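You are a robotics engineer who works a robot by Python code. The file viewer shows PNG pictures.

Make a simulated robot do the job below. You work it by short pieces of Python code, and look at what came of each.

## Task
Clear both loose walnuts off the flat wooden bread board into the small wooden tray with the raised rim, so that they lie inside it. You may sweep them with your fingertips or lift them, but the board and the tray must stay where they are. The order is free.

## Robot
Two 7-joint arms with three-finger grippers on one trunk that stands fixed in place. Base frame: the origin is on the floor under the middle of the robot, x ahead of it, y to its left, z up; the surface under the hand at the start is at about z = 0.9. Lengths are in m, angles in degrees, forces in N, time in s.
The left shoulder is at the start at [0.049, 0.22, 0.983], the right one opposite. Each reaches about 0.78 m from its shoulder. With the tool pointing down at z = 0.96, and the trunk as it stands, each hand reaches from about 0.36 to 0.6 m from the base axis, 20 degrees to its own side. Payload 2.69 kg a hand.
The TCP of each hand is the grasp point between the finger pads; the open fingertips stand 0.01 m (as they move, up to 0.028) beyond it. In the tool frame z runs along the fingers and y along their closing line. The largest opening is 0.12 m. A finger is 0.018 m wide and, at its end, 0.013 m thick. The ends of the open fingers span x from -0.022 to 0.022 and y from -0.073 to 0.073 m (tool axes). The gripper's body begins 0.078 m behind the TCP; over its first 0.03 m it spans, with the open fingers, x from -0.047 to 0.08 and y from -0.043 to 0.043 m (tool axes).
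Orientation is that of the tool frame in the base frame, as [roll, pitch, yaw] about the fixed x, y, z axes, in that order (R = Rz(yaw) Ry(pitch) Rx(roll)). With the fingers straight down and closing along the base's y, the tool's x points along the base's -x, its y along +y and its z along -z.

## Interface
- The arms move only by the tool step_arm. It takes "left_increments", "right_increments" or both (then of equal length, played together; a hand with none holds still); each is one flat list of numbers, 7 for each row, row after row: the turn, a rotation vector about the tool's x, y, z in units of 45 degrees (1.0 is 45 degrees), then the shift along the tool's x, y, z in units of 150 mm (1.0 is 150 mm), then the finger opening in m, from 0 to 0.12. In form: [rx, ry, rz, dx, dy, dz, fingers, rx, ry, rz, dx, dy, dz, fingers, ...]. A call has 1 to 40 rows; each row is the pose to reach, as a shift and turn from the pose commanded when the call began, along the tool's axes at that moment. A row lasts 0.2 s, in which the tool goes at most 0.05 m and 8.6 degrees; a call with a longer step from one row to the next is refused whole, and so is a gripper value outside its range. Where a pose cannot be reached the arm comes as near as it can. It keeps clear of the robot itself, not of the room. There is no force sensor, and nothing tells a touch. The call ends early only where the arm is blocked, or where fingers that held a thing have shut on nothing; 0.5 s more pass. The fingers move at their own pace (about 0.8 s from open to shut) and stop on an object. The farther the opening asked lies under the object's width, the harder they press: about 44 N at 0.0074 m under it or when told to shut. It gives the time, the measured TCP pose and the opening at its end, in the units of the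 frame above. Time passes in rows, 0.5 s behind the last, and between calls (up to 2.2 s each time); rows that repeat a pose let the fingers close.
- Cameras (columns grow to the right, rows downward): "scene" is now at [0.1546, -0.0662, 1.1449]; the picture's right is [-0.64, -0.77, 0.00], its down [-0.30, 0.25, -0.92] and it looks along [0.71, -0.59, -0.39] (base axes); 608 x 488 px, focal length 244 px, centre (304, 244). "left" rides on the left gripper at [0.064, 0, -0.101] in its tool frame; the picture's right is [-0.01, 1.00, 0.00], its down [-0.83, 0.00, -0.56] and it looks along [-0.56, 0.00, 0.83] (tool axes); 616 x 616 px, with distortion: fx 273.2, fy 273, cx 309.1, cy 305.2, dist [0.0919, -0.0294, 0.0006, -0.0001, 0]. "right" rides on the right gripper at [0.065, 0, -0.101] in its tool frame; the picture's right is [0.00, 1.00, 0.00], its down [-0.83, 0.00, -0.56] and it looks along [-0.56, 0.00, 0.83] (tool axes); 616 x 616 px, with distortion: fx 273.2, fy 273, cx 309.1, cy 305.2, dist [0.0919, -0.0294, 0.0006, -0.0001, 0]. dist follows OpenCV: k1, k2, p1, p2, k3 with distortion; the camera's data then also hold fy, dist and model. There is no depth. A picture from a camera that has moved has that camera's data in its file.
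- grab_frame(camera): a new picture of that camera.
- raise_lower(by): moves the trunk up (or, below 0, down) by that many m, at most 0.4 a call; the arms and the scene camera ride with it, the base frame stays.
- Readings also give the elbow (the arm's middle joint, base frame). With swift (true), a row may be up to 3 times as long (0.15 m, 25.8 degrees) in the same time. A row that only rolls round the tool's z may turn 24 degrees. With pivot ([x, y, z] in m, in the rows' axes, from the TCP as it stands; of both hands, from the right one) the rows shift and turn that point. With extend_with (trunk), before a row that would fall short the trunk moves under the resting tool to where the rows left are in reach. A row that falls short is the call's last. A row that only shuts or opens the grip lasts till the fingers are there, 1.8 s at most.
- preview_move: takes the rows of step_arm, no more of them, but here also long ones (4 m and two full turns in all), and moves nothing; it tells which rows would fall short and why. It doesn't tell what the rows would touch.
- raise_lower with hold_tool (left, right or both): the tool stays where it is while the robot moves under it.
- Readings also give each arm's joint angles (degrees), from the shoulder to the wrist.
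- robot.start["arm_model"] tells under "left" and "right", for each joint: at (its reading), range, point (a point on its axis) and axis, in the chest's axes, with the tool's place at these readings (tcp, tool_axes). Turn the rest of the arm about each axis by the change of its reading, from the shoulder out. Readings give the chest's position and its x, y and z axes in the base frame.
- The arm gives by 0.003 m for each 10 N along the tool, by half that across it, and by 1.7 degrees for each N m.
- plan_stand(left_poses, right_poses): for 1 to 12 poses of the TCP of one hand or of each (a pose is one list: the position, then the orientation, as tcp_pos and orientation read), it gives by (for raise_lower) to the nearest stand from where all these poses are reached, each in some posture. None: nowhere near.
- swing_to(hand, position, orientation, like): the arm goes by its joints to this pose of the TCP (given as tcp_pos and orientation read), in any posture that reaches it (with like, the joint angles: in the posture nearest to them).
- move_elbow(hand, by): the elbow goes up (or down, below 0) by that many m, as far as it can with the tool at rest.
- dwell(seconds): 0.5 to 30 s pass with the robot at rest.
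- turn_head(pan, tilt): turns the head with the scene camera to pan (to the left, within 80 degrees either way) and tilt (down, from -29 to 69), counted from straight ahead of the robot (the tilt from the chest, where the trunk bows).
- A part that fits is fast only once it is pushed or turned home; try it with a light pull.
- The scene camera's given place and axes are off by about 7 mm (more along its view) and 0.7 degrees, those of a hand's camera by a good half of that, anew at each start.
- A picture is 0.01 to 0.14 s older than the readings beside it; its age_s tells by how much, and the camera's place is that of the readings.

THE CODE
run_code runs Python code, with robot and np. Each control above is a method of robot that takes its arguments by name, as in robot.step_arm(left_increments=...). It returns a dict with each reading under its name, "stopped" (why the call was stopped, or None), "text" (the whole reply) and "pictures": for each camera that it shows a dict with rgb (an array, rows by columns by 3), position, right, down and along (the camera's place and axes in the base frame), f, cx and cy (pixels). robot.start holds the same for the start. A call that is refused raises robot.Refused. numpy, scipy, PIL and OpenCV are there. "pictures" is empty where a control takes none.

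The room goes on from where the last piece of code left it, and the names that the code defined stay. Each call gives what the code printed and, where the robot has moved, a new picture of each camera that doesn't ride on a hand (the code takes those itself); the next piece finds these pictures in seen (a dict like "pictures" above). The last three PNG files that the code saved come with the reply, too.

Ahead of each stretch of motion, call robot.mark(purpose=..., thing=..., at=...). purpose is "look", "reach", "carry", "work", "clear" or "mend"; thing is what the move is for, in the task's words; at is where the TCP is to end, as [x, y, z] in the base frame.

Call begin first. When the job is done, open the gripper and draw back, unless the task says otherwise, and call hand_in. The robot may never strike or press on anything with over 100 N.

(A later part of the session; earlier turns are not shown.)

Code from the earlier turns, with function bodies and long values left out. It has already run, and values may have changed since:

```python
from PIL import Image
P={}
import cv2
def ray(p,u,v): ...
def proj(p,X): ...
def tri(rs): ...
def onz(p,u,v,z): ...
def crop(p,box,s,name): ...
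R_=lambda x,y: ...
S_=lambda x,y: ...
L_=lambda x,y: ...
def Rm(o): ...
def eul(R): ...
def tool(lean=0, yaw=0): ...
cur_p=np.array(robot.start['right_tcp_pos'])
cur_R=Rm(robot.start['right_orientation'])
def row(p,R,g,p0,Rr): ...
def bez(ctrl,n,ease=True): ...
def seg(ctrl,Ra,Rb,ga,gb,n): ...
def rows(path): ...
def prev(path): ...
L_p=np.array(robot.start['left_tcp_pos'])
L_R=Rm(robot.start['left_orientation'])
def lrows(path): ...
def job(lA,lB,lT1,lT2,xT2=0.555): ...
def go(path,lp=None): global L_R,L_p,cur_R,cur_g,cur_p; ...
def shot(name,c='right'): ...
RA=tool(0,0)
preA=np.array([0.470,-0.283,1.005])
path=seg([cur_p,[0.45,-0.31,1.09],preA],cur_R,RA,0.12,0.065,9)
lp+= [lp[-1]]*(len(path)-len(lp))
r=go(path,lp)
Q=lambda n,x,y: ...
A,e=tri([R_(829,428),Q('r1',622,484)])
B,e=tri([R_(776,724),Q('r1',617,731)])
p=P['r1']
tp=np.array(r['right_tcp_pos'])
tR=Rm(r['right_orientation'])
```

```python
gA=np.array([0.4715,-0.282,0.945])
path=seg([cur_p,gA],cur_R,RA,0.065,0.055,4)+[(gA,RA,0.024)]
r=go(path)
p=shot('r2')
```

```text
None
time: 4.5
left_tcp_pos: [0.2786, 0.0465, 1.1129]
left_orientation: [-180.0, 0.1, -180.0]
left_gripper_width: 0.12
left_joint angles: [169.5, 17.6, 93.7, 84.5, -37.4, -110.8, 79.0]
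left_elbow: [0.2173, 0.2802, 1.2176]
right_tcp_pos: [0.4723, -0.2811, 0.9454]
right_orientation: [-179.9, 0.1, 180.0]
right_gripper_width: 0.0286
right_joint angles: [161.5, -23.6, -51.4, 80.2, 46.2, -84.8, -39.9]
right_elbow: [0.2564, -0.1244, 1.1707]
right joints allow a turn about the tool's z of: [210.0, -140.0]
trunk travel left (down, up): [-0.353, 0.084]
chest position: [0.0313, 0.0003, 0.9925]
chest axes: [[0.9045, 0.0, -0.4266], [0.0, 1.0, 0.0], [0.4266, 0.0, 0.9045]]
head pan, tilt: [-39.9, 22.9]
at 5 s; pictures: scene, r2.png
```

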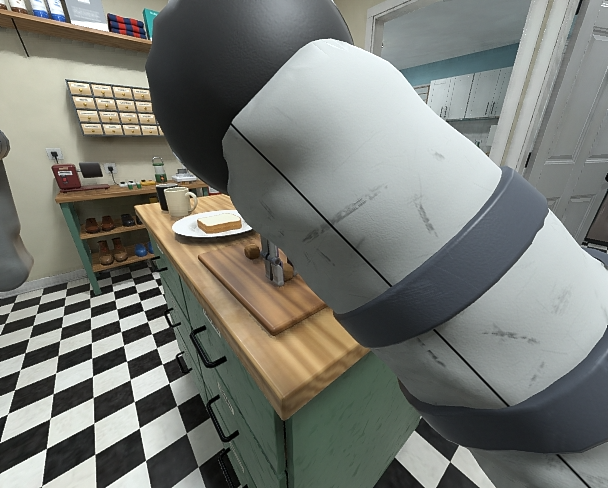

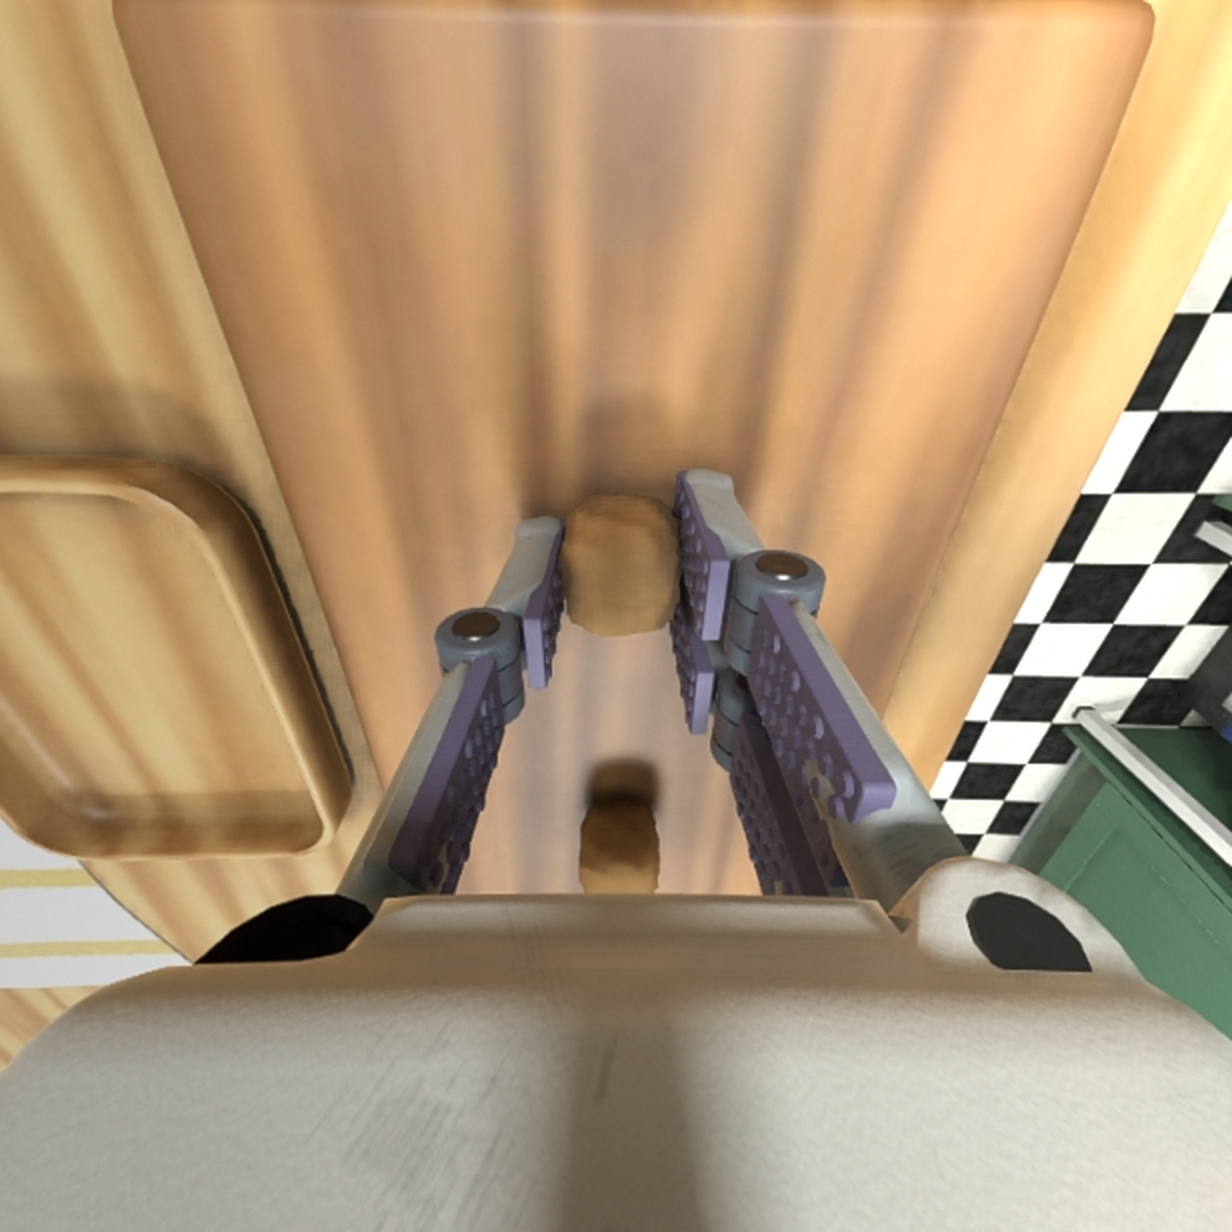

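```python
from scipy.ndimage import map_coordinates,gaussian_filter
def projN(p,X):
    d=X-p['position']; c=np.stack([d@p['right'],d@p['down'],d@p['along']],-1).reshape(-1,3)
    K=np.array([[p['f'],0,p['cx']],[0,p.get('fy',p['f']),p['cy']],[0,0,1]])
    return cv2.projectPoints(c,np.zeros(3),np.zeros(3),K,np.array(p.get('dist',np.zeros(5))))[0].reshape(X.shape[:-1]+(2,))
def ortho(p,xr,yr,z,s=0.001,col=False):
    xs=np.arange(*xr,s);ys=np.arange(*yr,s)
    X=np.stack([*np.meshgrid(xs,ys,indexing='ij'),np.full((len(xs),len(ys)),z)],-1)
    uv=projN(p,X).astype(np.float32)
    im=cv2.remap(p['rgb'],uv[...,0],uv[...,1],cv2.INTER_CUBIC)
    return im if col else im.astype(float).mean(2)
def sweep(a,b,xr,yr):
    out=[]
    for z in np.arange(0.885,0.93,0.001):
        I=[np.log(ortho(P[n],xr,yr,z)+1) for n in (a,b)]
        I=[gaussian_filter(i,(3,1))-gaussian_filter(i,(3,5)) for i in I]
        out.append((np.corrcoef(I[0].ravel(),I[1].ravel())[0,1],z))
    return np.array(max(out))
for a,b in (('right','r1'),('right','r2'),('r1','r2')):
    print(a,b,'board',sweep(a,b,(0.39,0.44),(-0.355,-0.23)),'board2',sweep(a,b,(0.40,0.46),(-0.36,-0.31)),'tray',sweep(a,b,(0.49,0.56),(-0.47,-0.415)),'table',sweep(a,b,(0.39,0.43),(-0.41,-0.375)))
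ims=[ortho(P[n],(0.43,0.63),(-0.52,-0.36),0.917,0.0004,True) for n in ('right','r1','r2')]
Image.fromarray(np.hstack(ims)).save('o.png')
```

```text
right r1 board [0.9664 0.906 ] board2 [0.9399 0.907 ] tray [0.9088 0.898 ] table [0.9345 0.894 ]
right r2 board [0.8942 0.905 ] board2 [0.9285 0.908 ] tray [0.0824 0.93  ] table [0.6473 0.89  ]
r1 r2 board [0.8873 0.913 ] board2 [0.9051 0.911 ] tray [0.7004 0.888 ] table [0.6336 0.89  ]
at 5 s; pictures: o.png
```

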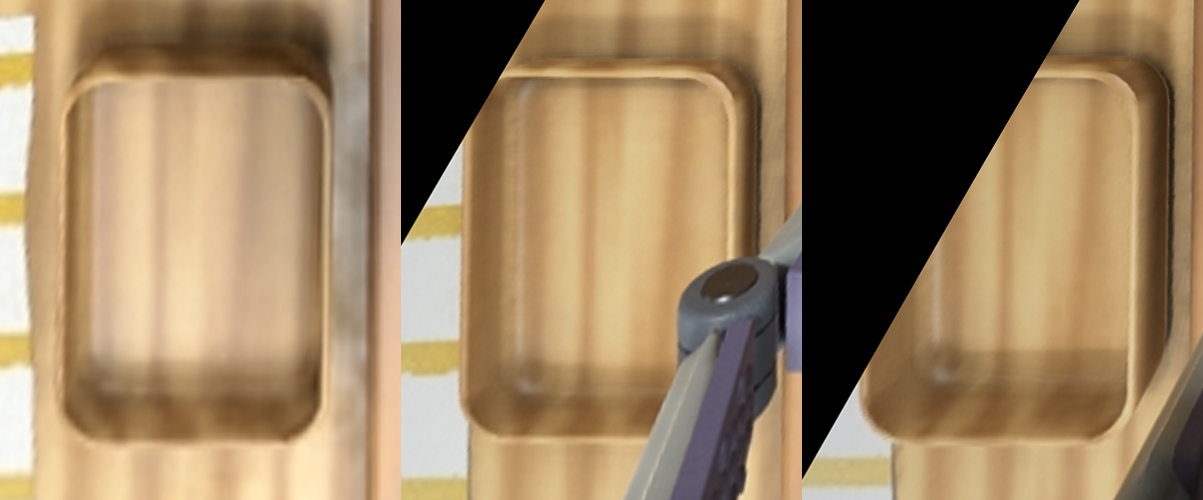

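```python
T1=np.array([0.498,-0.442,0.937])
path=seg([cur_p,cur_p+[0,0,0.065],[0.485,-0.37,0.995],T1+[-0.003,0,0.075],T1],cur_R,RA,0.024,0.024,11)
print(np.array([p for p,_,_ in path]))
robot.mark(purpose='carry',thing='near walnut',at=[float(v) for v in T1])
r=go(path)
p=shot('r3')
```

```text
[[ 0.4716 -0.283   0.9554]
 [ 0.4726 -0.2891  0.9704]
 [ 0.4749 -0.3046  0.984 ]
 [ 0.4783 -0.3269  0.9923]
 [ 0.4822 -0.3525  0.9959]
 [ 0.4862 -0.3789  0.9956]
 [ 0.4902 -0.4042  0.9907]
 [ 0.4938 -0.4252  0.9797]
 [ 0.4963 -0.4374  0.9632]
 [ 0.4975 -0.4414  0.9474]
 [ 0.498  -0.442   0.937 ]]
None
time: 7.1
left_tcp_pos: [0.2788, 0.0465, 1.1129]
left_orientation: [-180.0, 0.1, -180.0]
left_gripper_width: 0.12
left_joint angles: [169.6, 17.6, 93.7, 84.3, -37.4, -111.0, 79.0]
left_elbow: [0.2173, 0.2802, 1.2176]
right_tcp_pos: [0.4994, -0.4417, 0.9365]
right_orientation: [-179.9, 0.0, 180.0]
right_gripper_width: 0.0286
right_joint angles: [151.5, 5.2, -55.0, 50.2, 38.9, -89.2, -43.3]
right_elbow: [0.294, -0.2722, 1.1408]
right joints allow a turn about the tool's z of: [220.0, -160.0]
trunk travel left (down, up): [-0.353, 0.084]
chest position: [0.0316, 0.0003, 0.9917]
chest axes: [[0.9037, 0.0, -0.4281], [0.0, 1.0, 0.0], [0.4281, 0.0, 0.9037]]
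head pan, tilt: [-39.9, 22.9]
at 7 s; pictures: scene, r3.png
```

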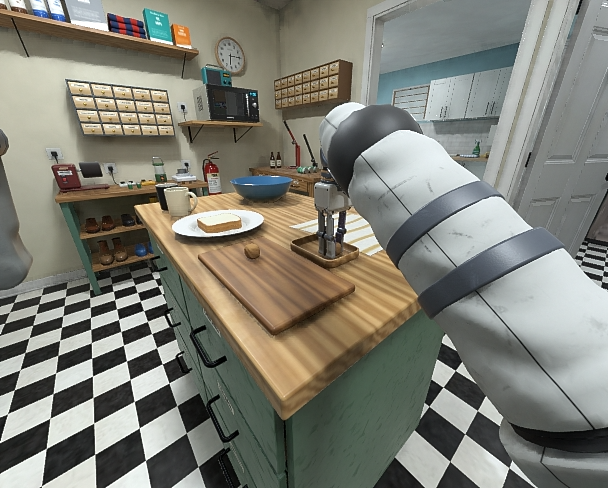

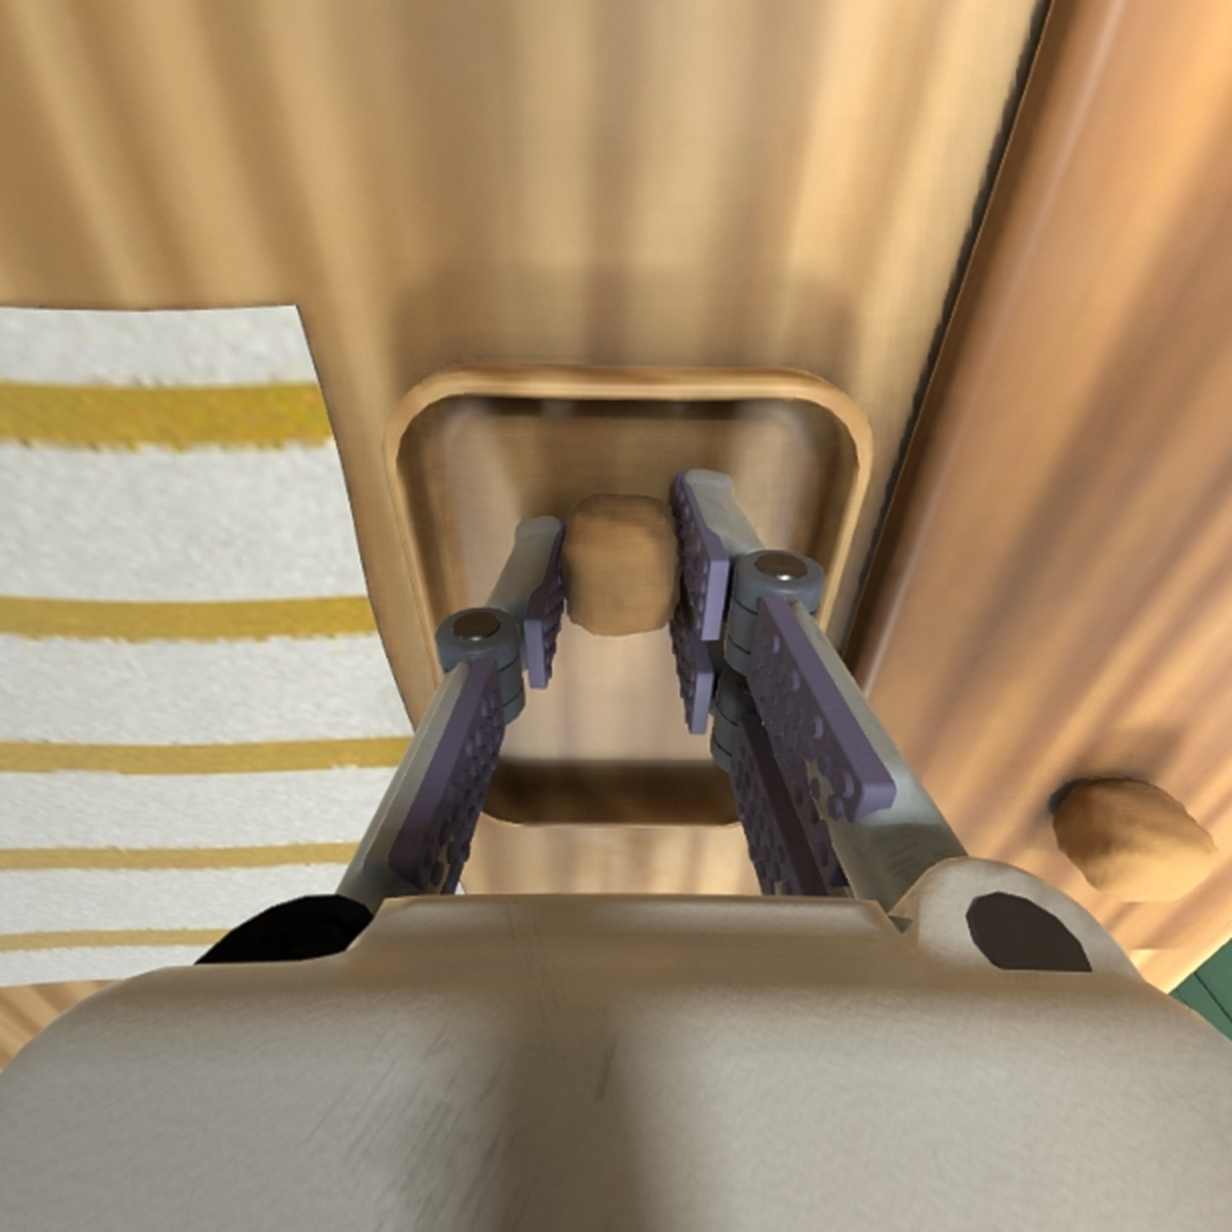

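```python
B,e=tri([R_(776,724),Q('r1',617,731),Q('r3',1130,837)]);print('B',B,e)
print(tri([Q('r1',617,731),Q('r3',1130,837)]))
print(tri([R_(776,724),Q('r1',617,731),Q('r3',1130,837),L_(776,766),S_(434,219)]))
print('A',tri([R_(829,428),Q('r1',622,484),Q('r2',621,564)]))
for a,b in (('r1','r3'),('r2','r3'),('right','r3')):
    print(a,b,'board',sweep(a,b,(0.45,0.52),(-0.36,-0.32)),'tray',sweep(a,b,(0.555,0.575),(-0.458,-0.425)),'table',sweep(a,b,(0.39,0.43),(-0.43,-0.38)))
for lean in (8,10,12,15):
    RB=tool(lean);zt=RB[:,2]
    gB=np.array([0.589,-0.2835,0.927])-0.020*zt
    preB=gB-0.05*zt
    path=[(cur_p,cur_R,0.046)]+seg([cur_p,cur_p+[0,0,0.075],[0.52,-0.37,1.01],preB],cur_R,RB,0.046,0.06,10)+seg([preB,gB],RB,RB,0.06,0.055,3)
    print(lean,gB,prev(path))
```

```text
B [ 0.5917 -0.2827  0.9275] [0.0017, 0.0007, 0.0011]
(array([ 0.5917, -0.282 ,  0.9266]), [0.0003, 0.0003])
(array([ 0.5878, -0.2847,  0.9307]), [0.0014, 0.0026, 0.0019, 0.0035, 0.0016])
A (array([ 0.4734, -0.2815,  0.9263]), [0.0009, 0.0007, 0.0003])
r1 r3 board [0.532 0.91 ] tray [0.9896 0.902 ] table [0.8381 0.896 ]
r2 r3 board [0.3546 0.91  ] tray [0.9908 0.901 ] table [0.2371 0.909 ]
right r3 board [0.5919 0.91  ] tray [0.953 0.913] table [0.7751 0.901 ]
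8 [ 0.5862 -0.2835  0.9468] every row is in reach
10 [ 0.5855 -0.2835  0.9467] every row is in reach
12 [ 0.5848 -0.2835  0.9466] every row is in reach
15 [ 0.5838 -0.2835  0.9463] every row is in reach
at 7 s; pictures: scene
```

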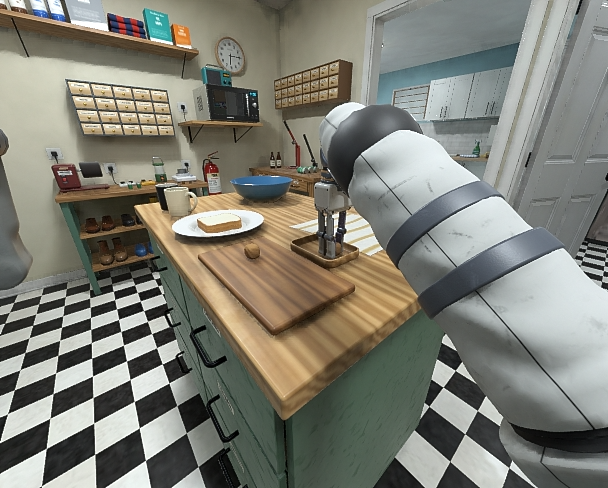

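```python
for lean in (10,12,14,16,18):
    RB=tool(lean);zt=RB[:,2]
    gB=np.array([0.589,-0.283,0.9265])-0.020*zt
    preB=gB-0.05*zt
    T2=np.array([0.556,-0.442,0.9185])-0.020*zt
    path=[(cur_p,cur_R,0.046)]+seg([cur_p,cur_p+[0,0,0.075],[0.52,-0.37,1.01],preB],cur_R,RB,0.046,0.06,10)+seg([preB,gB],RB,RB,0.06,0.055,3)
    path+=seg([gB,gB-0.065*zt,[0.55,-0.37,0.995],T2-0.075*zt,T2],RB,RB,0.055,0.055,11)+seg([T2,T2-0.08*zt],RB,RB,0.05,0.05,3)
    print(lean,gB,prev(path))
```

```text
10 [ 0.5855 -0.283   0.9462] every row is in reach
12 [ 0.5848 -0.283   0.9461] every row is in reach
14 [ 0.5842 -0.283   0.9459] every row is in reach
16 [ 0.5835 -0.283   0.9457] every row is in reach
18 [ 0.5828 -0.283   0.9455] every row is in reach
at 7 s; pictures: scene
```

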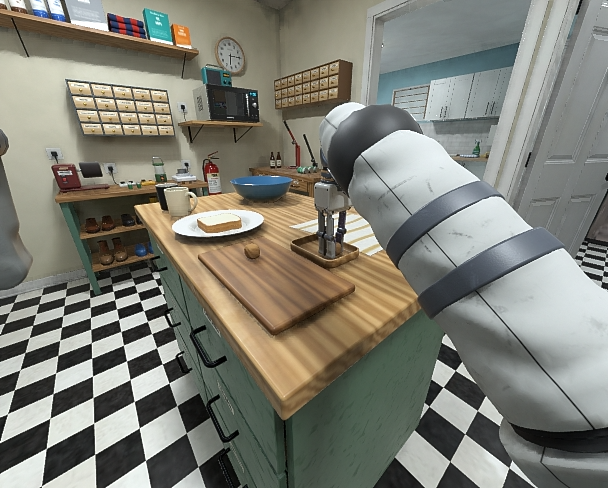

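```python
RB=tool(14);zt=RB[:,2]
gB=np.array([0.589,-0.283,0.9265])-0.020*zt
preB=gB-0.05*zt
robot.mark(purpose='clear',thing='near walnut',at=[float(v) for v in cur_p])
r=go([(cur_p,cur_R,0.047)])
if r['right_gripper_width']>0.042:
    robot.mark(purpose='reach',thing='far walnut',at=[float(v) for v in gB])
    path=seg([cur_p,cur_p+[0,0,0.06],cur_p+[0,0,0.085],[0.54,-0.32,1.015],preB],cur_R,RB,0.047,0.06,11)
    path=[(p,R,0.047 if i<3 else 0.06) for i,(p,R,g) in enumerate(path)]
    print(np.array([p for p,_,_ in path]))
    r=go(path)
    p=shot('r4')
    print(proj(p,B)*2+1)
```

```text
None
time: 7.8
left_tcp_pos: [0.2786, 0.0465, 1.1129]
left_orientation: [-180.0, 0.1, -180.0]
left_gripper_width: 0.12
left_joint angles: [169.6, 17.6, 93.7, 84.3, -37.4, -111.0, 79.0]
left_elbow: [0.2173, 0.2802, 1.2176]
right_tcp_pos: [0.4994, -0.4416, 0.9367]
right_orientation: [-179.9, 0.1, -179.9]
right_gripper_width: 0.047
right_joint angles: [151.5, 5.2, -55.0, 50.2, 38.9, -89.2, -43.3]
right_elbow: [0.294, -0.2722, 1.1408]
right joints allow a turn about the tool's z of: [220.0, -160.0]
trunk travel left (down, up): [-0.353, 0.084]
chest position: [0.0315, 0.0003, 0.9917]
chest axes: [[0.9038, 0.0, -0.428], [0.0, 1.0, 0.0], [0.428, 0.0, 0.9038]]
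head pan, tilt: [-39.9, 22.9]
[[ 0.498  -0.442   0.9477]
 [ 0.4983 -0.4411  0.9643]
 [ 0.5004 -0.4354  0.9846]
 [ 0.5066 -0.4185  1.0009]
 [ 0.5158 -0.3947  1.0083]
 [ 0.5262 -0.3695  1.0103]
 [ 0.5369 -0.3451  1.0093]
 [ 0.5475 -0.323   1.0064]
 [ 0.5574 -0.3046  1.0024]
 [ 0.566  -0.2909  0.9981]
 [ 0.5721 -0.283   0.9944]]
None
time: 10.4
left_tcp_pos: [0.2787, 0.0465, 1.1129]
left_orientation: [-180.0, 0.1, -180.0]
left_gripper_width: 0.12
left_joint angles: [169.4, 17.6, 93.6, 84.6, -37.5, -110.7, 79.0]
left_elbow: [0.2137, 0.2811, 1.2167]
right_tcp_pos: [0.5736, -0.2802, 0.9918]
right_orientation: [-180.0, 13.7, -179.8]
right_gripper_width: 0.0602
right_joint angles: [156.9, -13.5, -49.9, 53.8, 48.6, -83.0, -28.0]
right_elbow: [0.2779, -0.172, 1.1609]
right joints allow a turn about the tool's z of: [200.0, -180.0]
trunk travel left (down, up): [-0.353, 0.084]
chest position: [0.0314, 0.0003, 0.9914]
chest axes: [[0.905, 0.0, -0.4254], [0.0, 1.0, -0.0001], [0.4254, 0.0001, 0.905]]
head pan, tilt: [-39.9, 22.9]
[616.9588 496.3822]
at 10 s; pictures: scene, r4.png
```

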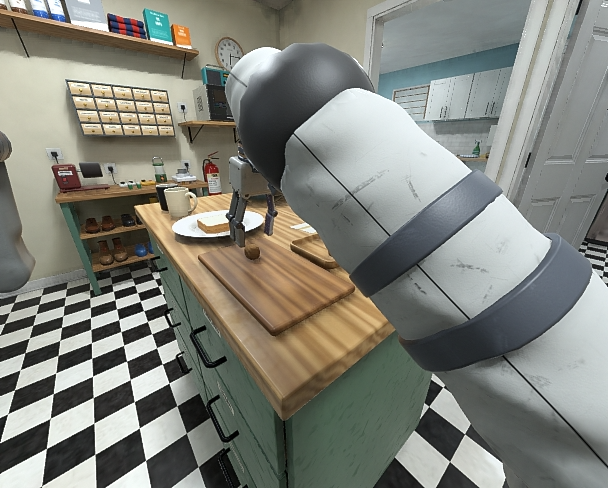

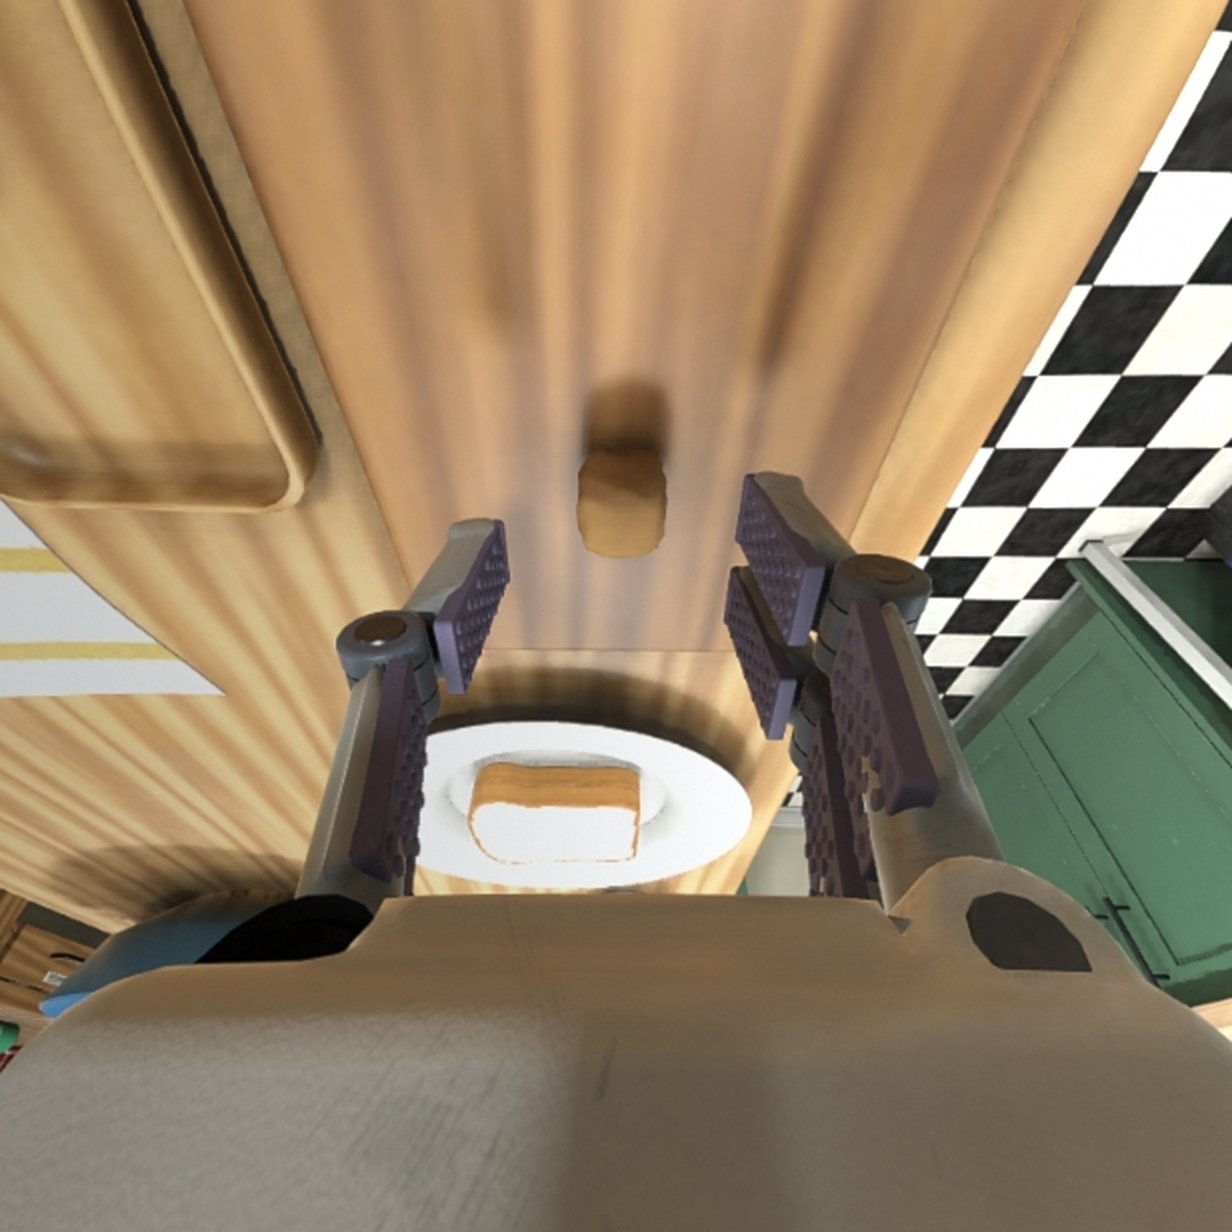

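```python
g=robot.grab_frame(camera='right');print(g['text']);p5=g['pictures']['right'];P['r5']=p5
print(P['r4']['position'],p5['position'],p5['along'])
def tcp_from(p):
    p0=P['r1'];C0=np.stack([p0['right'],p0['down'],p0['along']],1);C=np.stack([p['right'],p['down'],p['along']],1)
    D=C@C0.T
    return p['position']+D@(tp-p0['position']),eul(D@tR)
print(tcp_from(P['r4']),tcp_from(p5),cur_p)
B,e=tri([Q('r4',622,503),Q('r1',617,731),Q('r3',1130,837)]);print('B',B,e)
print(onz(P['r4'],310.5,251,0.9265))
print(sweep('r4','r1',(0.50,0.54),(-0.31,-0.25)),sweep('r4','right',(0.52,0.56),(-0.35,-0.23)),sweep('r4','r3',(0.50,0.55),(-0.36,-0.31)))
crop(p5,(220,180,420,380),5,'c5.png')
pl=shot('l1','left')
```

```text
taken
[ 0.4863 -0.282   1.0754] [ 0.4863 -0.282   1.0754] [ 0.7353  0.0021 -0.6777]
(array([ 0.5732, -0.2812,  0.9929]), array([-179.8528,   13.5526, -179.835 ])) (array([ 0.5732, -0.2812,  0.9929]), array([-179.8528,   13.5526, -179.835 ])) [ 0.5721 -0.283   0.9944]
B [ 0.5934 -0.2813  0.9261] [0.0015, 0.0009, 0.0011]
[ 0.595  -0.281   0.9265]
[0.9001 0.903 ] [0.8884 0.906 ] [0.8722 0.912 ]
at 10 s; pictures: c5.png, l1.png
```

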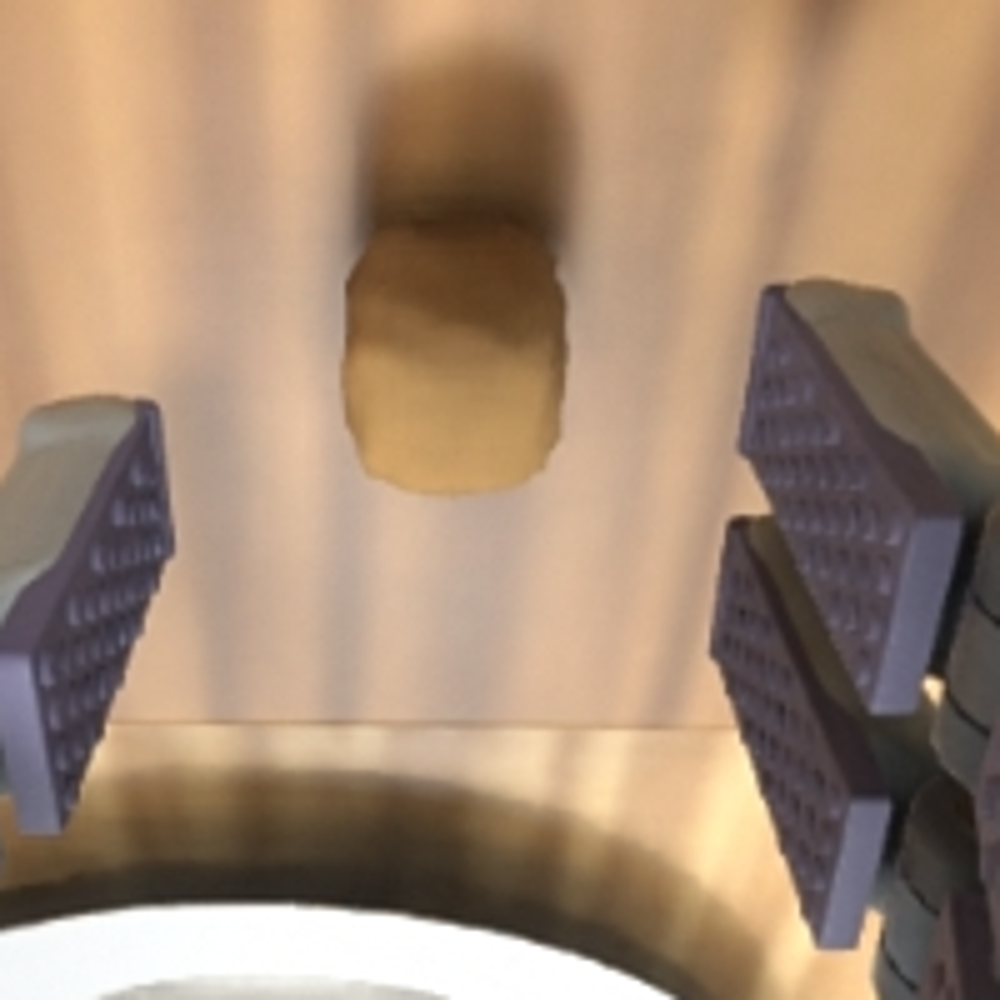

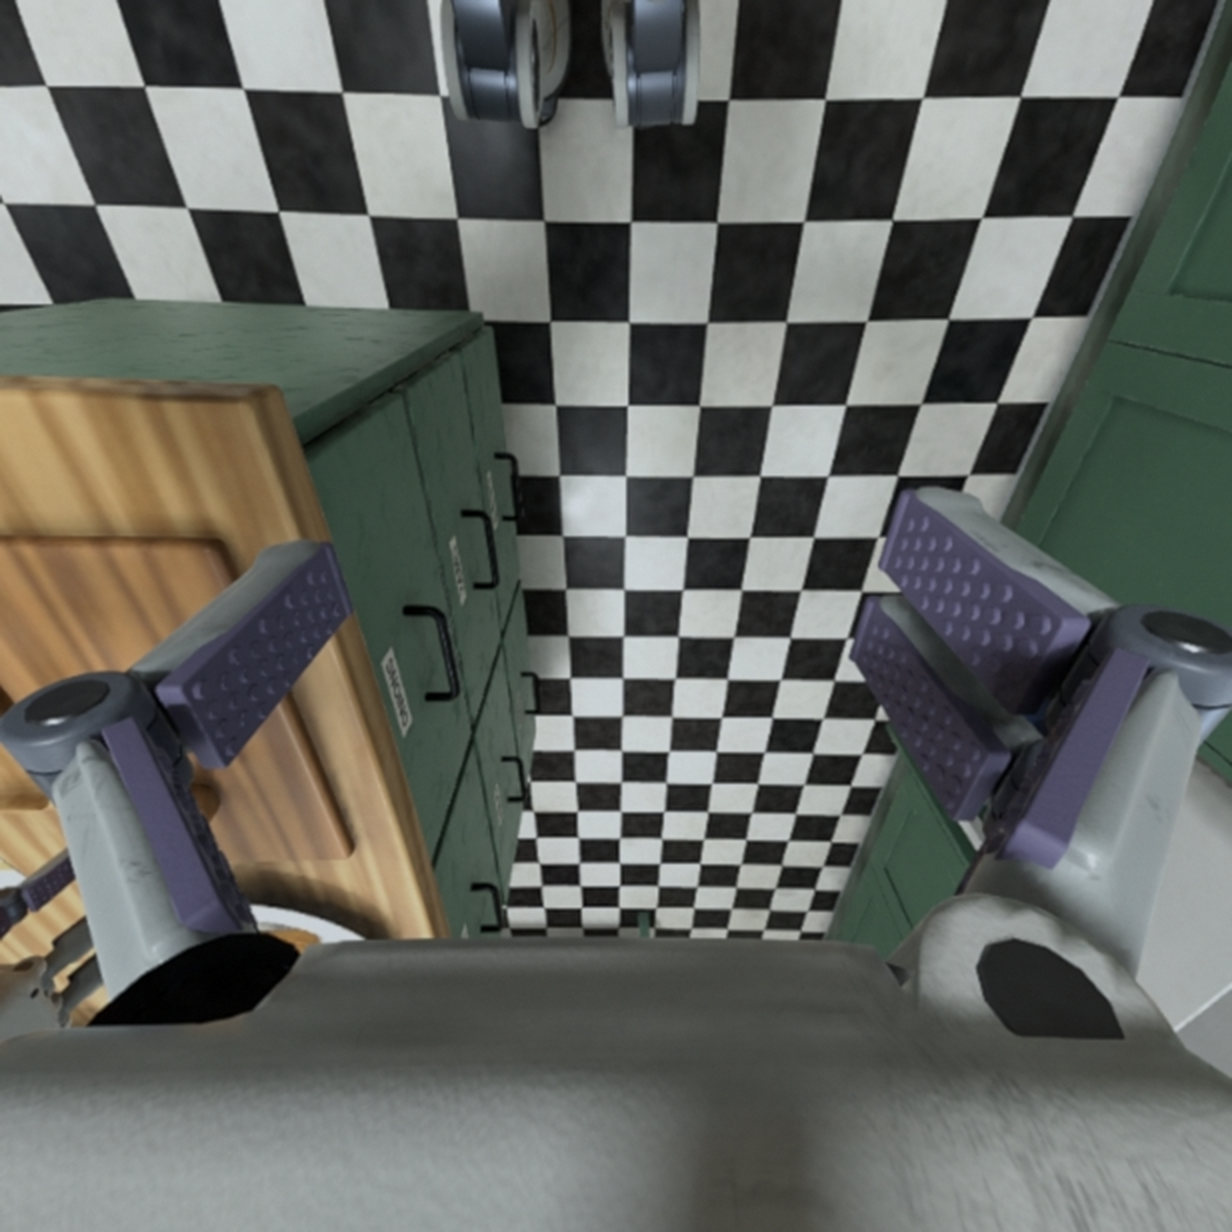

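```python
gB=np.array([0.591,-0.2822,0.9268])-0.020*zt
robot.mark(purpose='reach',thing='far walnut',at=[float(v) for v in gB])
path=seg([cur_p,gB],cur_R,RB,0.06,0.054,3)+[(gB,RB,0.024)]
r=go(path)
p=shot('r6')
```

```text
None
time: 12.1
left_tcp_pos: [0.2785, 0.0467, 1.1128]
left_orientation: [-180.0, 0.1, -180.0]
left_gripper_width: 0.12
left_joint angles: [169.5, 17.6, 93.6, 84.5, -37.4, -110.8, 79.0]
left_elbow: [0.2141, 0.2803, 1.2177]
right_tcp_pos: [0.5865, -0.2812, 0.9493]
right_orientation: [-180.0, 14.2, -179.8]
right_gripper_width: 0.0286
right_joint angles: [152.9, -14.5, -49.9, 57.0, 51.7, -77.3, -30.0]
right_elbow: [0.2888, -0.1682, 1.143]
right joints allow a turn about the tool's z of: [200.0, -180.0]
trunk travel left (down, up): [-0.353, 0.084]
chest position: [0.0307, -0.0, 0.9921]
chest axes: [[0.9046, -0.0001, -0.4263], [0.0, 1.0, -0.0003], [0.4263, 0.0003, 0.9046]]
head pan, tilt: [-39.9, 22.9]
at 12 s; pictures: scene, r6.png
```

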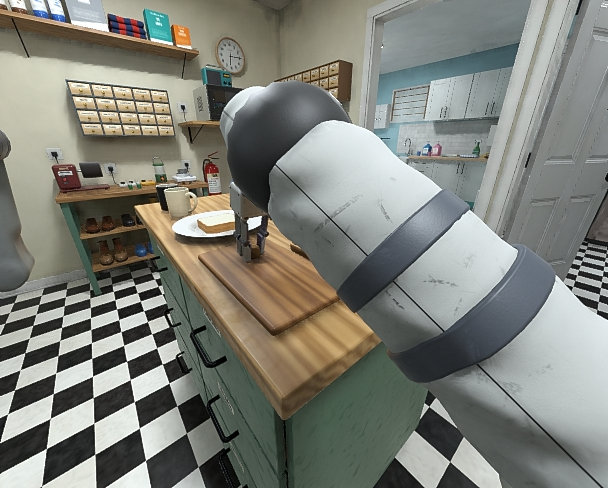

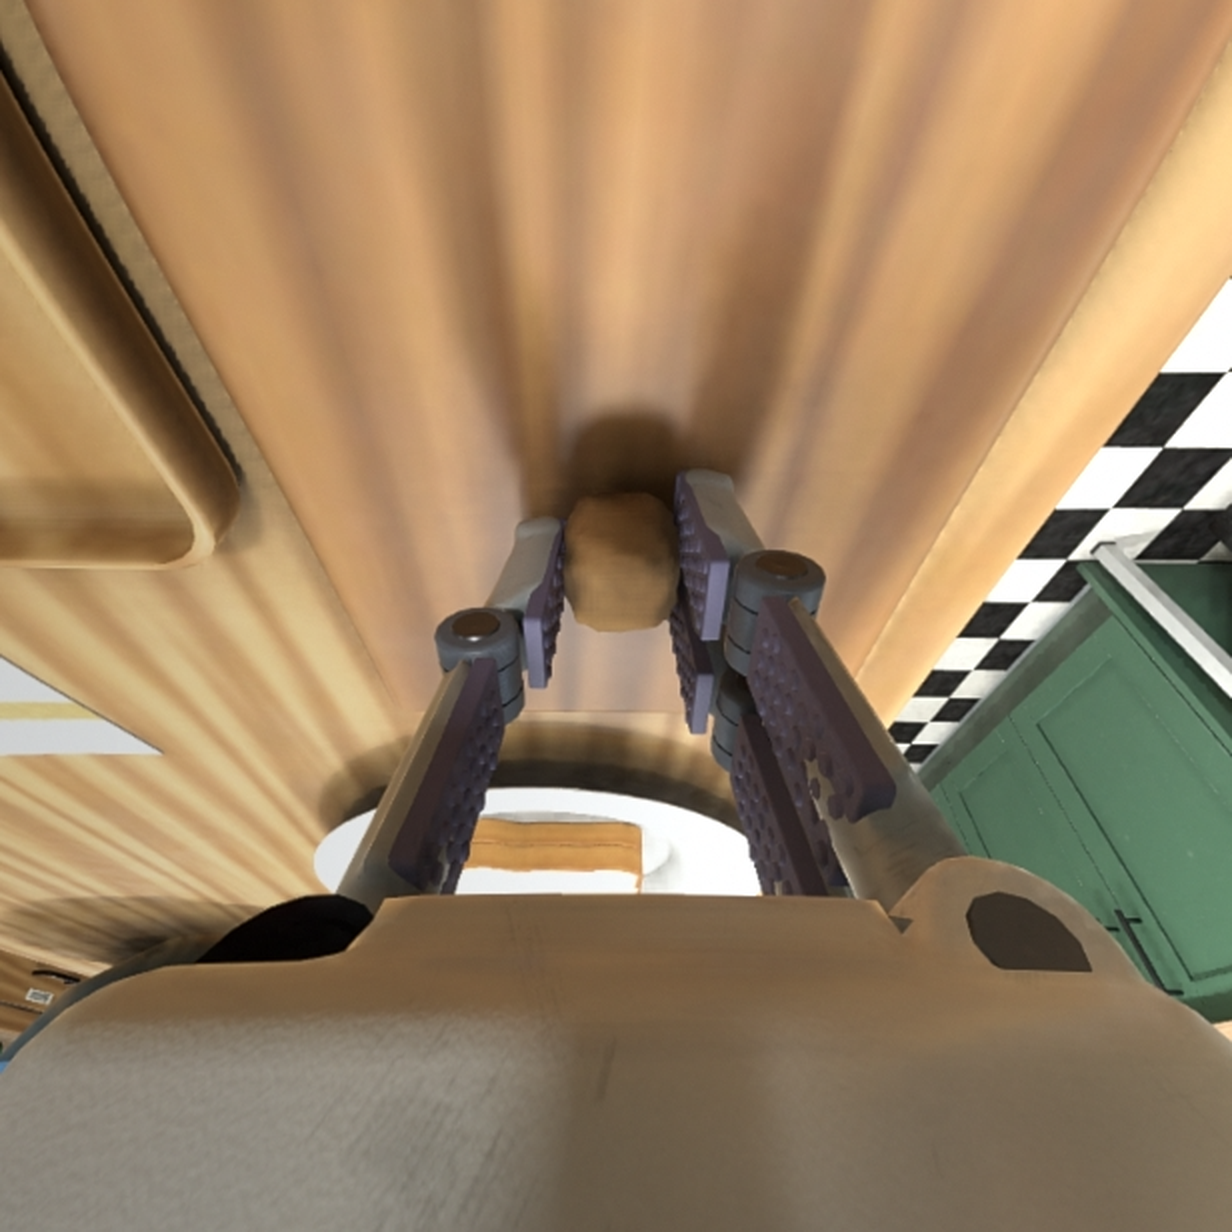

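```python
print(tcp_from(P['r6']))
ims=[ortho(P[n],(0.43,0.63),(-0.52,-0.36),0.917,0.0004,True) for n in ('r3','r4','r6')]
for im in ims:
    for x in (0.5,0.56):
        cv2.circle(im,(int((-0.442+0.52)/0.0004),int((x-0.43)/0.0004)),40,(255,0,0),1)
Image.fromarray(np.hstack(ims)).save('o.png')
```

```text
(array([ 0.5859, -0.2806,  0.9481]), array([-179.9921,   14.1406, -179.7827]))
at 12 s; pictures: o.png
```

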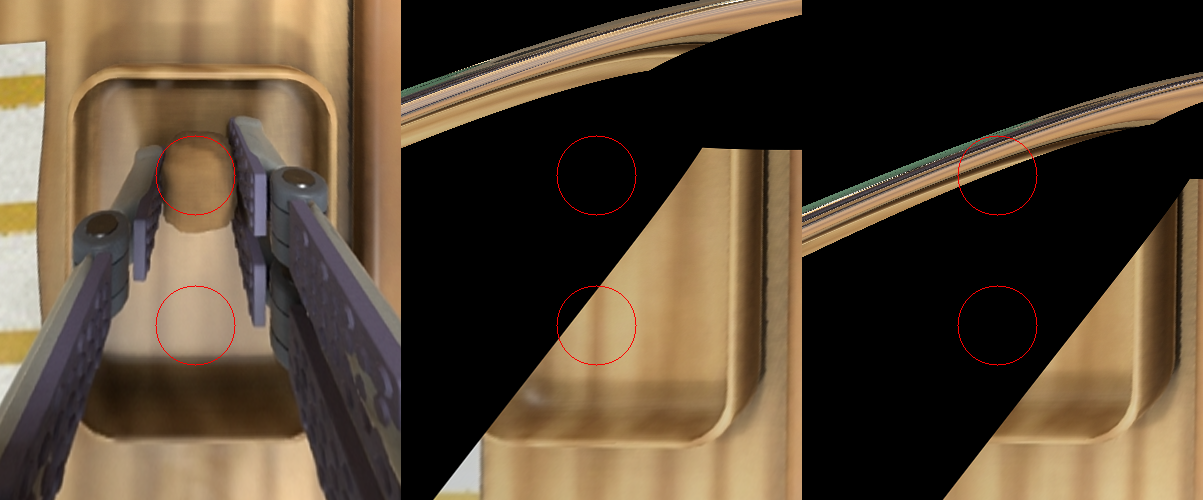

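```python
T2=np.array([0.554,-0.442,0.940])
preT2=T2-0.04*zt
path=seg([cur_p,cur_p-0.055*zt,[0.555,-0.36,1.0],preT2-0.02*zt+[0,0.005,0],preT2],cur_R,RB,0.024,0.024,9)
print(np.array([p for p,_,_ in path]))
print(prev(path+seg([preT2,T2],RB,RB,0.024,0.024,3)))
robot.mark(purpose='carry',thing='far walnut',at=[float(v) for v in T2])
r=go(path)
p=shot('r7')
```

```text
[[ 0.583  -0.2837  0.9575]
 [ 0.5771 -0.2928  0.973 ]
 [ 0.5697 -0.3122  0.9852]
 [ 0.5624 -0.3376  0.9922]
 [ 0.5557 -0.3651  0.995 ]
 [ 0.5501 -0.3919  0.9948]
 [ 0.5459 -0.4156  0.9921]
 [ 0.5436 -0.4338  0.9867]
 [ 0.5443 -0.442   0.9788]]
every row is in reach
stopped in row 8 (right hand): the held thing left the tool; the commanded pose is now the measured one
time: 13.9
left_tcp_pos: [0.2786, 0.0467, 1.113]
left_orientation: [-180.0, 0.2, -180.0]
left_gripper_width: 0.12
left_joint angles: [169.6, 17.6, 93.7, 84.3, -37.4, -110.9, 78.9]
left_elbow: [0.2141, 0.2803, 1.2177]
right_tcp_pos: [0.5478, -0.4125, 0.9919]
right_orientation: [179.8, 13.7, -179.7]
right_gripper_width: 0.0229
right_joint angles: [156.0, 2.5, -54.7, 48.2, 46.0, -84.7, -40.0]
right_elbow: [0.2805, -0.2561, 1.1572]
right joints allow a turn about the tool's z of: [220.0, -160.0]
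trunk travel left (down, up): [-0.353, 0.085]
chest position: [0.031, -0.0, 0.9918]
chest axes: [[0.9042, -0.0002, -0.4272], [0.0, 1.0, -0.0003], [0.4272, 0.0002, 0.9042]]
head pan, tilt: [-39.9, 22.9]
stopped in row 8 (right hand): the held thing left the tool; the commanded pose is now the measured one
at 14 s; pictures: scene, r7.png
```

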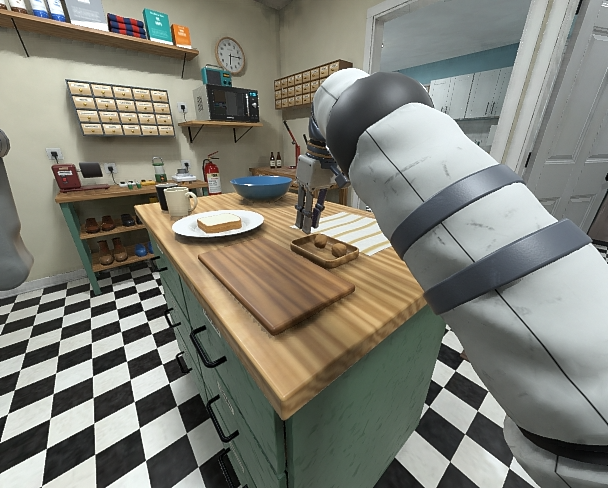

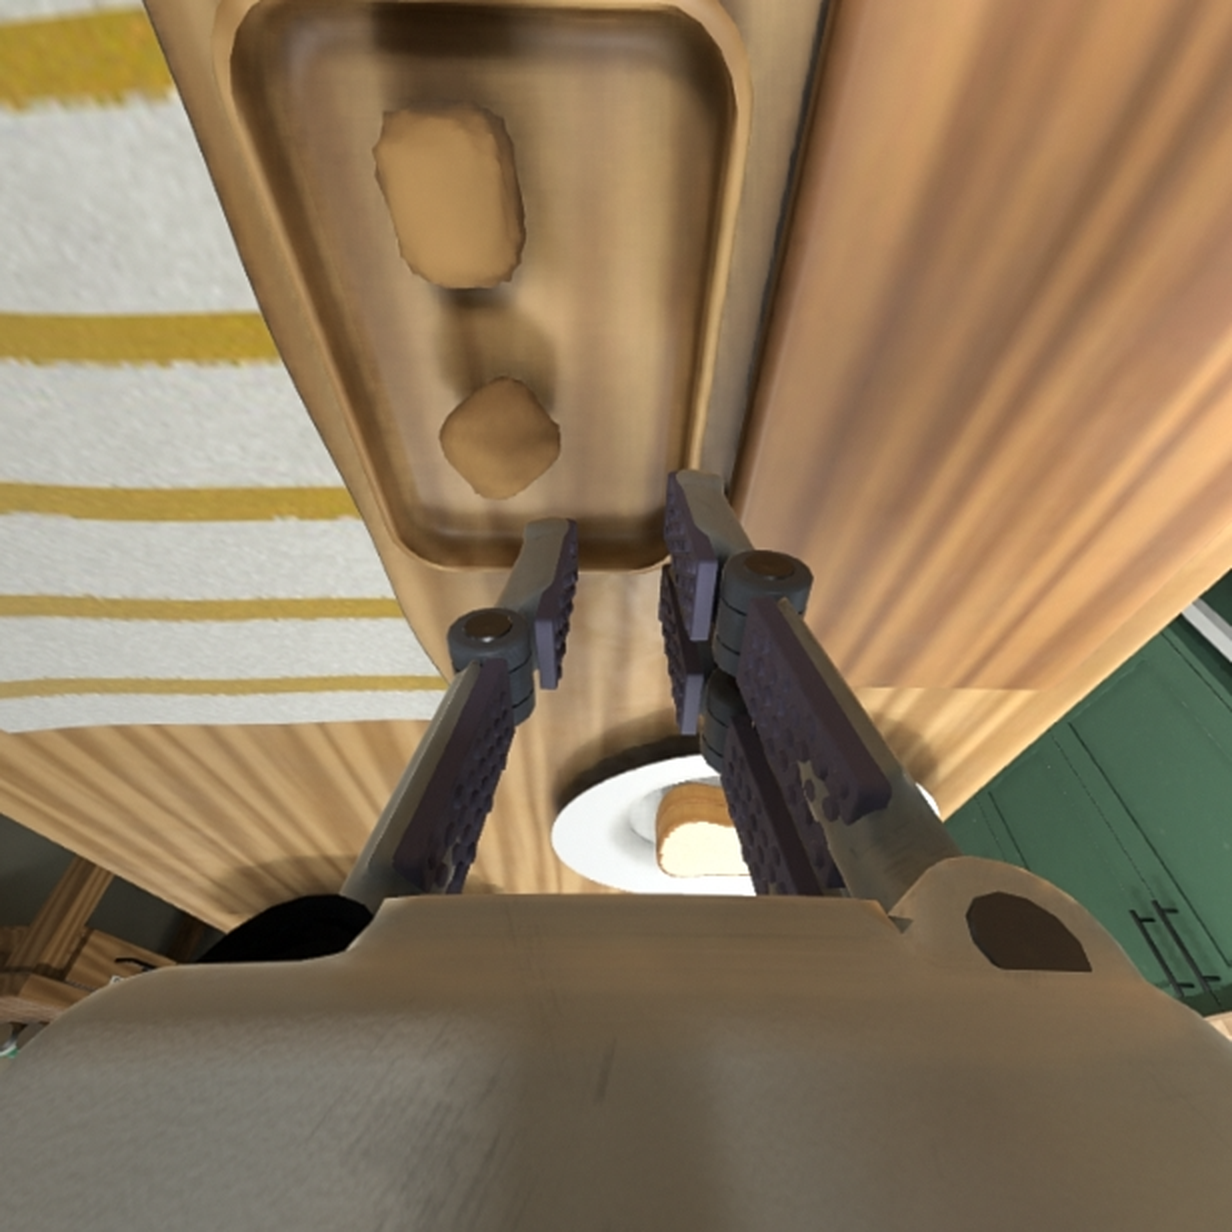

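```python
cur_p=np.array(r['right_tcp_pos']);cur_R=Rm(r['right_orientation'])
end=np.array([0.49,-0.42,1.06])
path=seg([cur_p,end],cur_R,cur_R,0.024,0.12,5)
robot.mark(purpose='clear',thing='walnuts in the tray',at=[float(v) for v in end])
r=go(path)
p=shot('r8')
s=robot.grab_frame(camera='scene')['pictures']['scene'];P['s8']=s
a=Image.fromarray(P['scene']['rgb']).crop((160,170,400,345));b=Image.fromarray(s['rgb']).crop((160,170,400,345))
Image.fromarray(np.vstack([np.array(a),np.array(b)])).resize((960,1400),Image.BICUBIC).save('cmp.png')
ims=[ortho(P[n],(0.43,0.70),(-0.52,-0.32),0.917,0.0004,True) for n in ('right','r7','r8')]
Image.fromarray(np.hstack(ims)).save('o.png')
```

```text
None
time: 15.6
left_tcp_pos: [0.2787, 0.0463, 1.1128]
left_orientation: [-180.0, 0.1, -180.0]
left_gripper_width: 0.12
left_joint angles: [169.5, 17.6, 93.6, 84.3, -37.4, -110.9, 78.9]
left_elbow: [0.2141, 0.2803, 1.2177]
right_tcp_pos: [0.4894, -0.4187, 1.0593]
right_orientation: [179.9, 14.0, -179.9]
right_gripper_width: 0.12
right_joint angles: [167.3, 0.5, -57.1, 54.8, 41.3, -90.1, -44.0]
right_elbow: [0.242, -0.2438, 1.2003]
right joints allow a turn about the tool's z of: [220.0, -130.0]
trunk travel left (down, up): [-0.353, 0.085]
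chest position: [0.031, -0.0003, 0.9918]
chest axes: [[0.9042, 0.0, -0.4272], [0.0, 1.0, 0.0], [0.4272, 0.0, 0.9042]]
head pan, tilt: [-39.9, 22.9]
at 17 s; pictures: scene, r8.png, cmp.png, o.png
```

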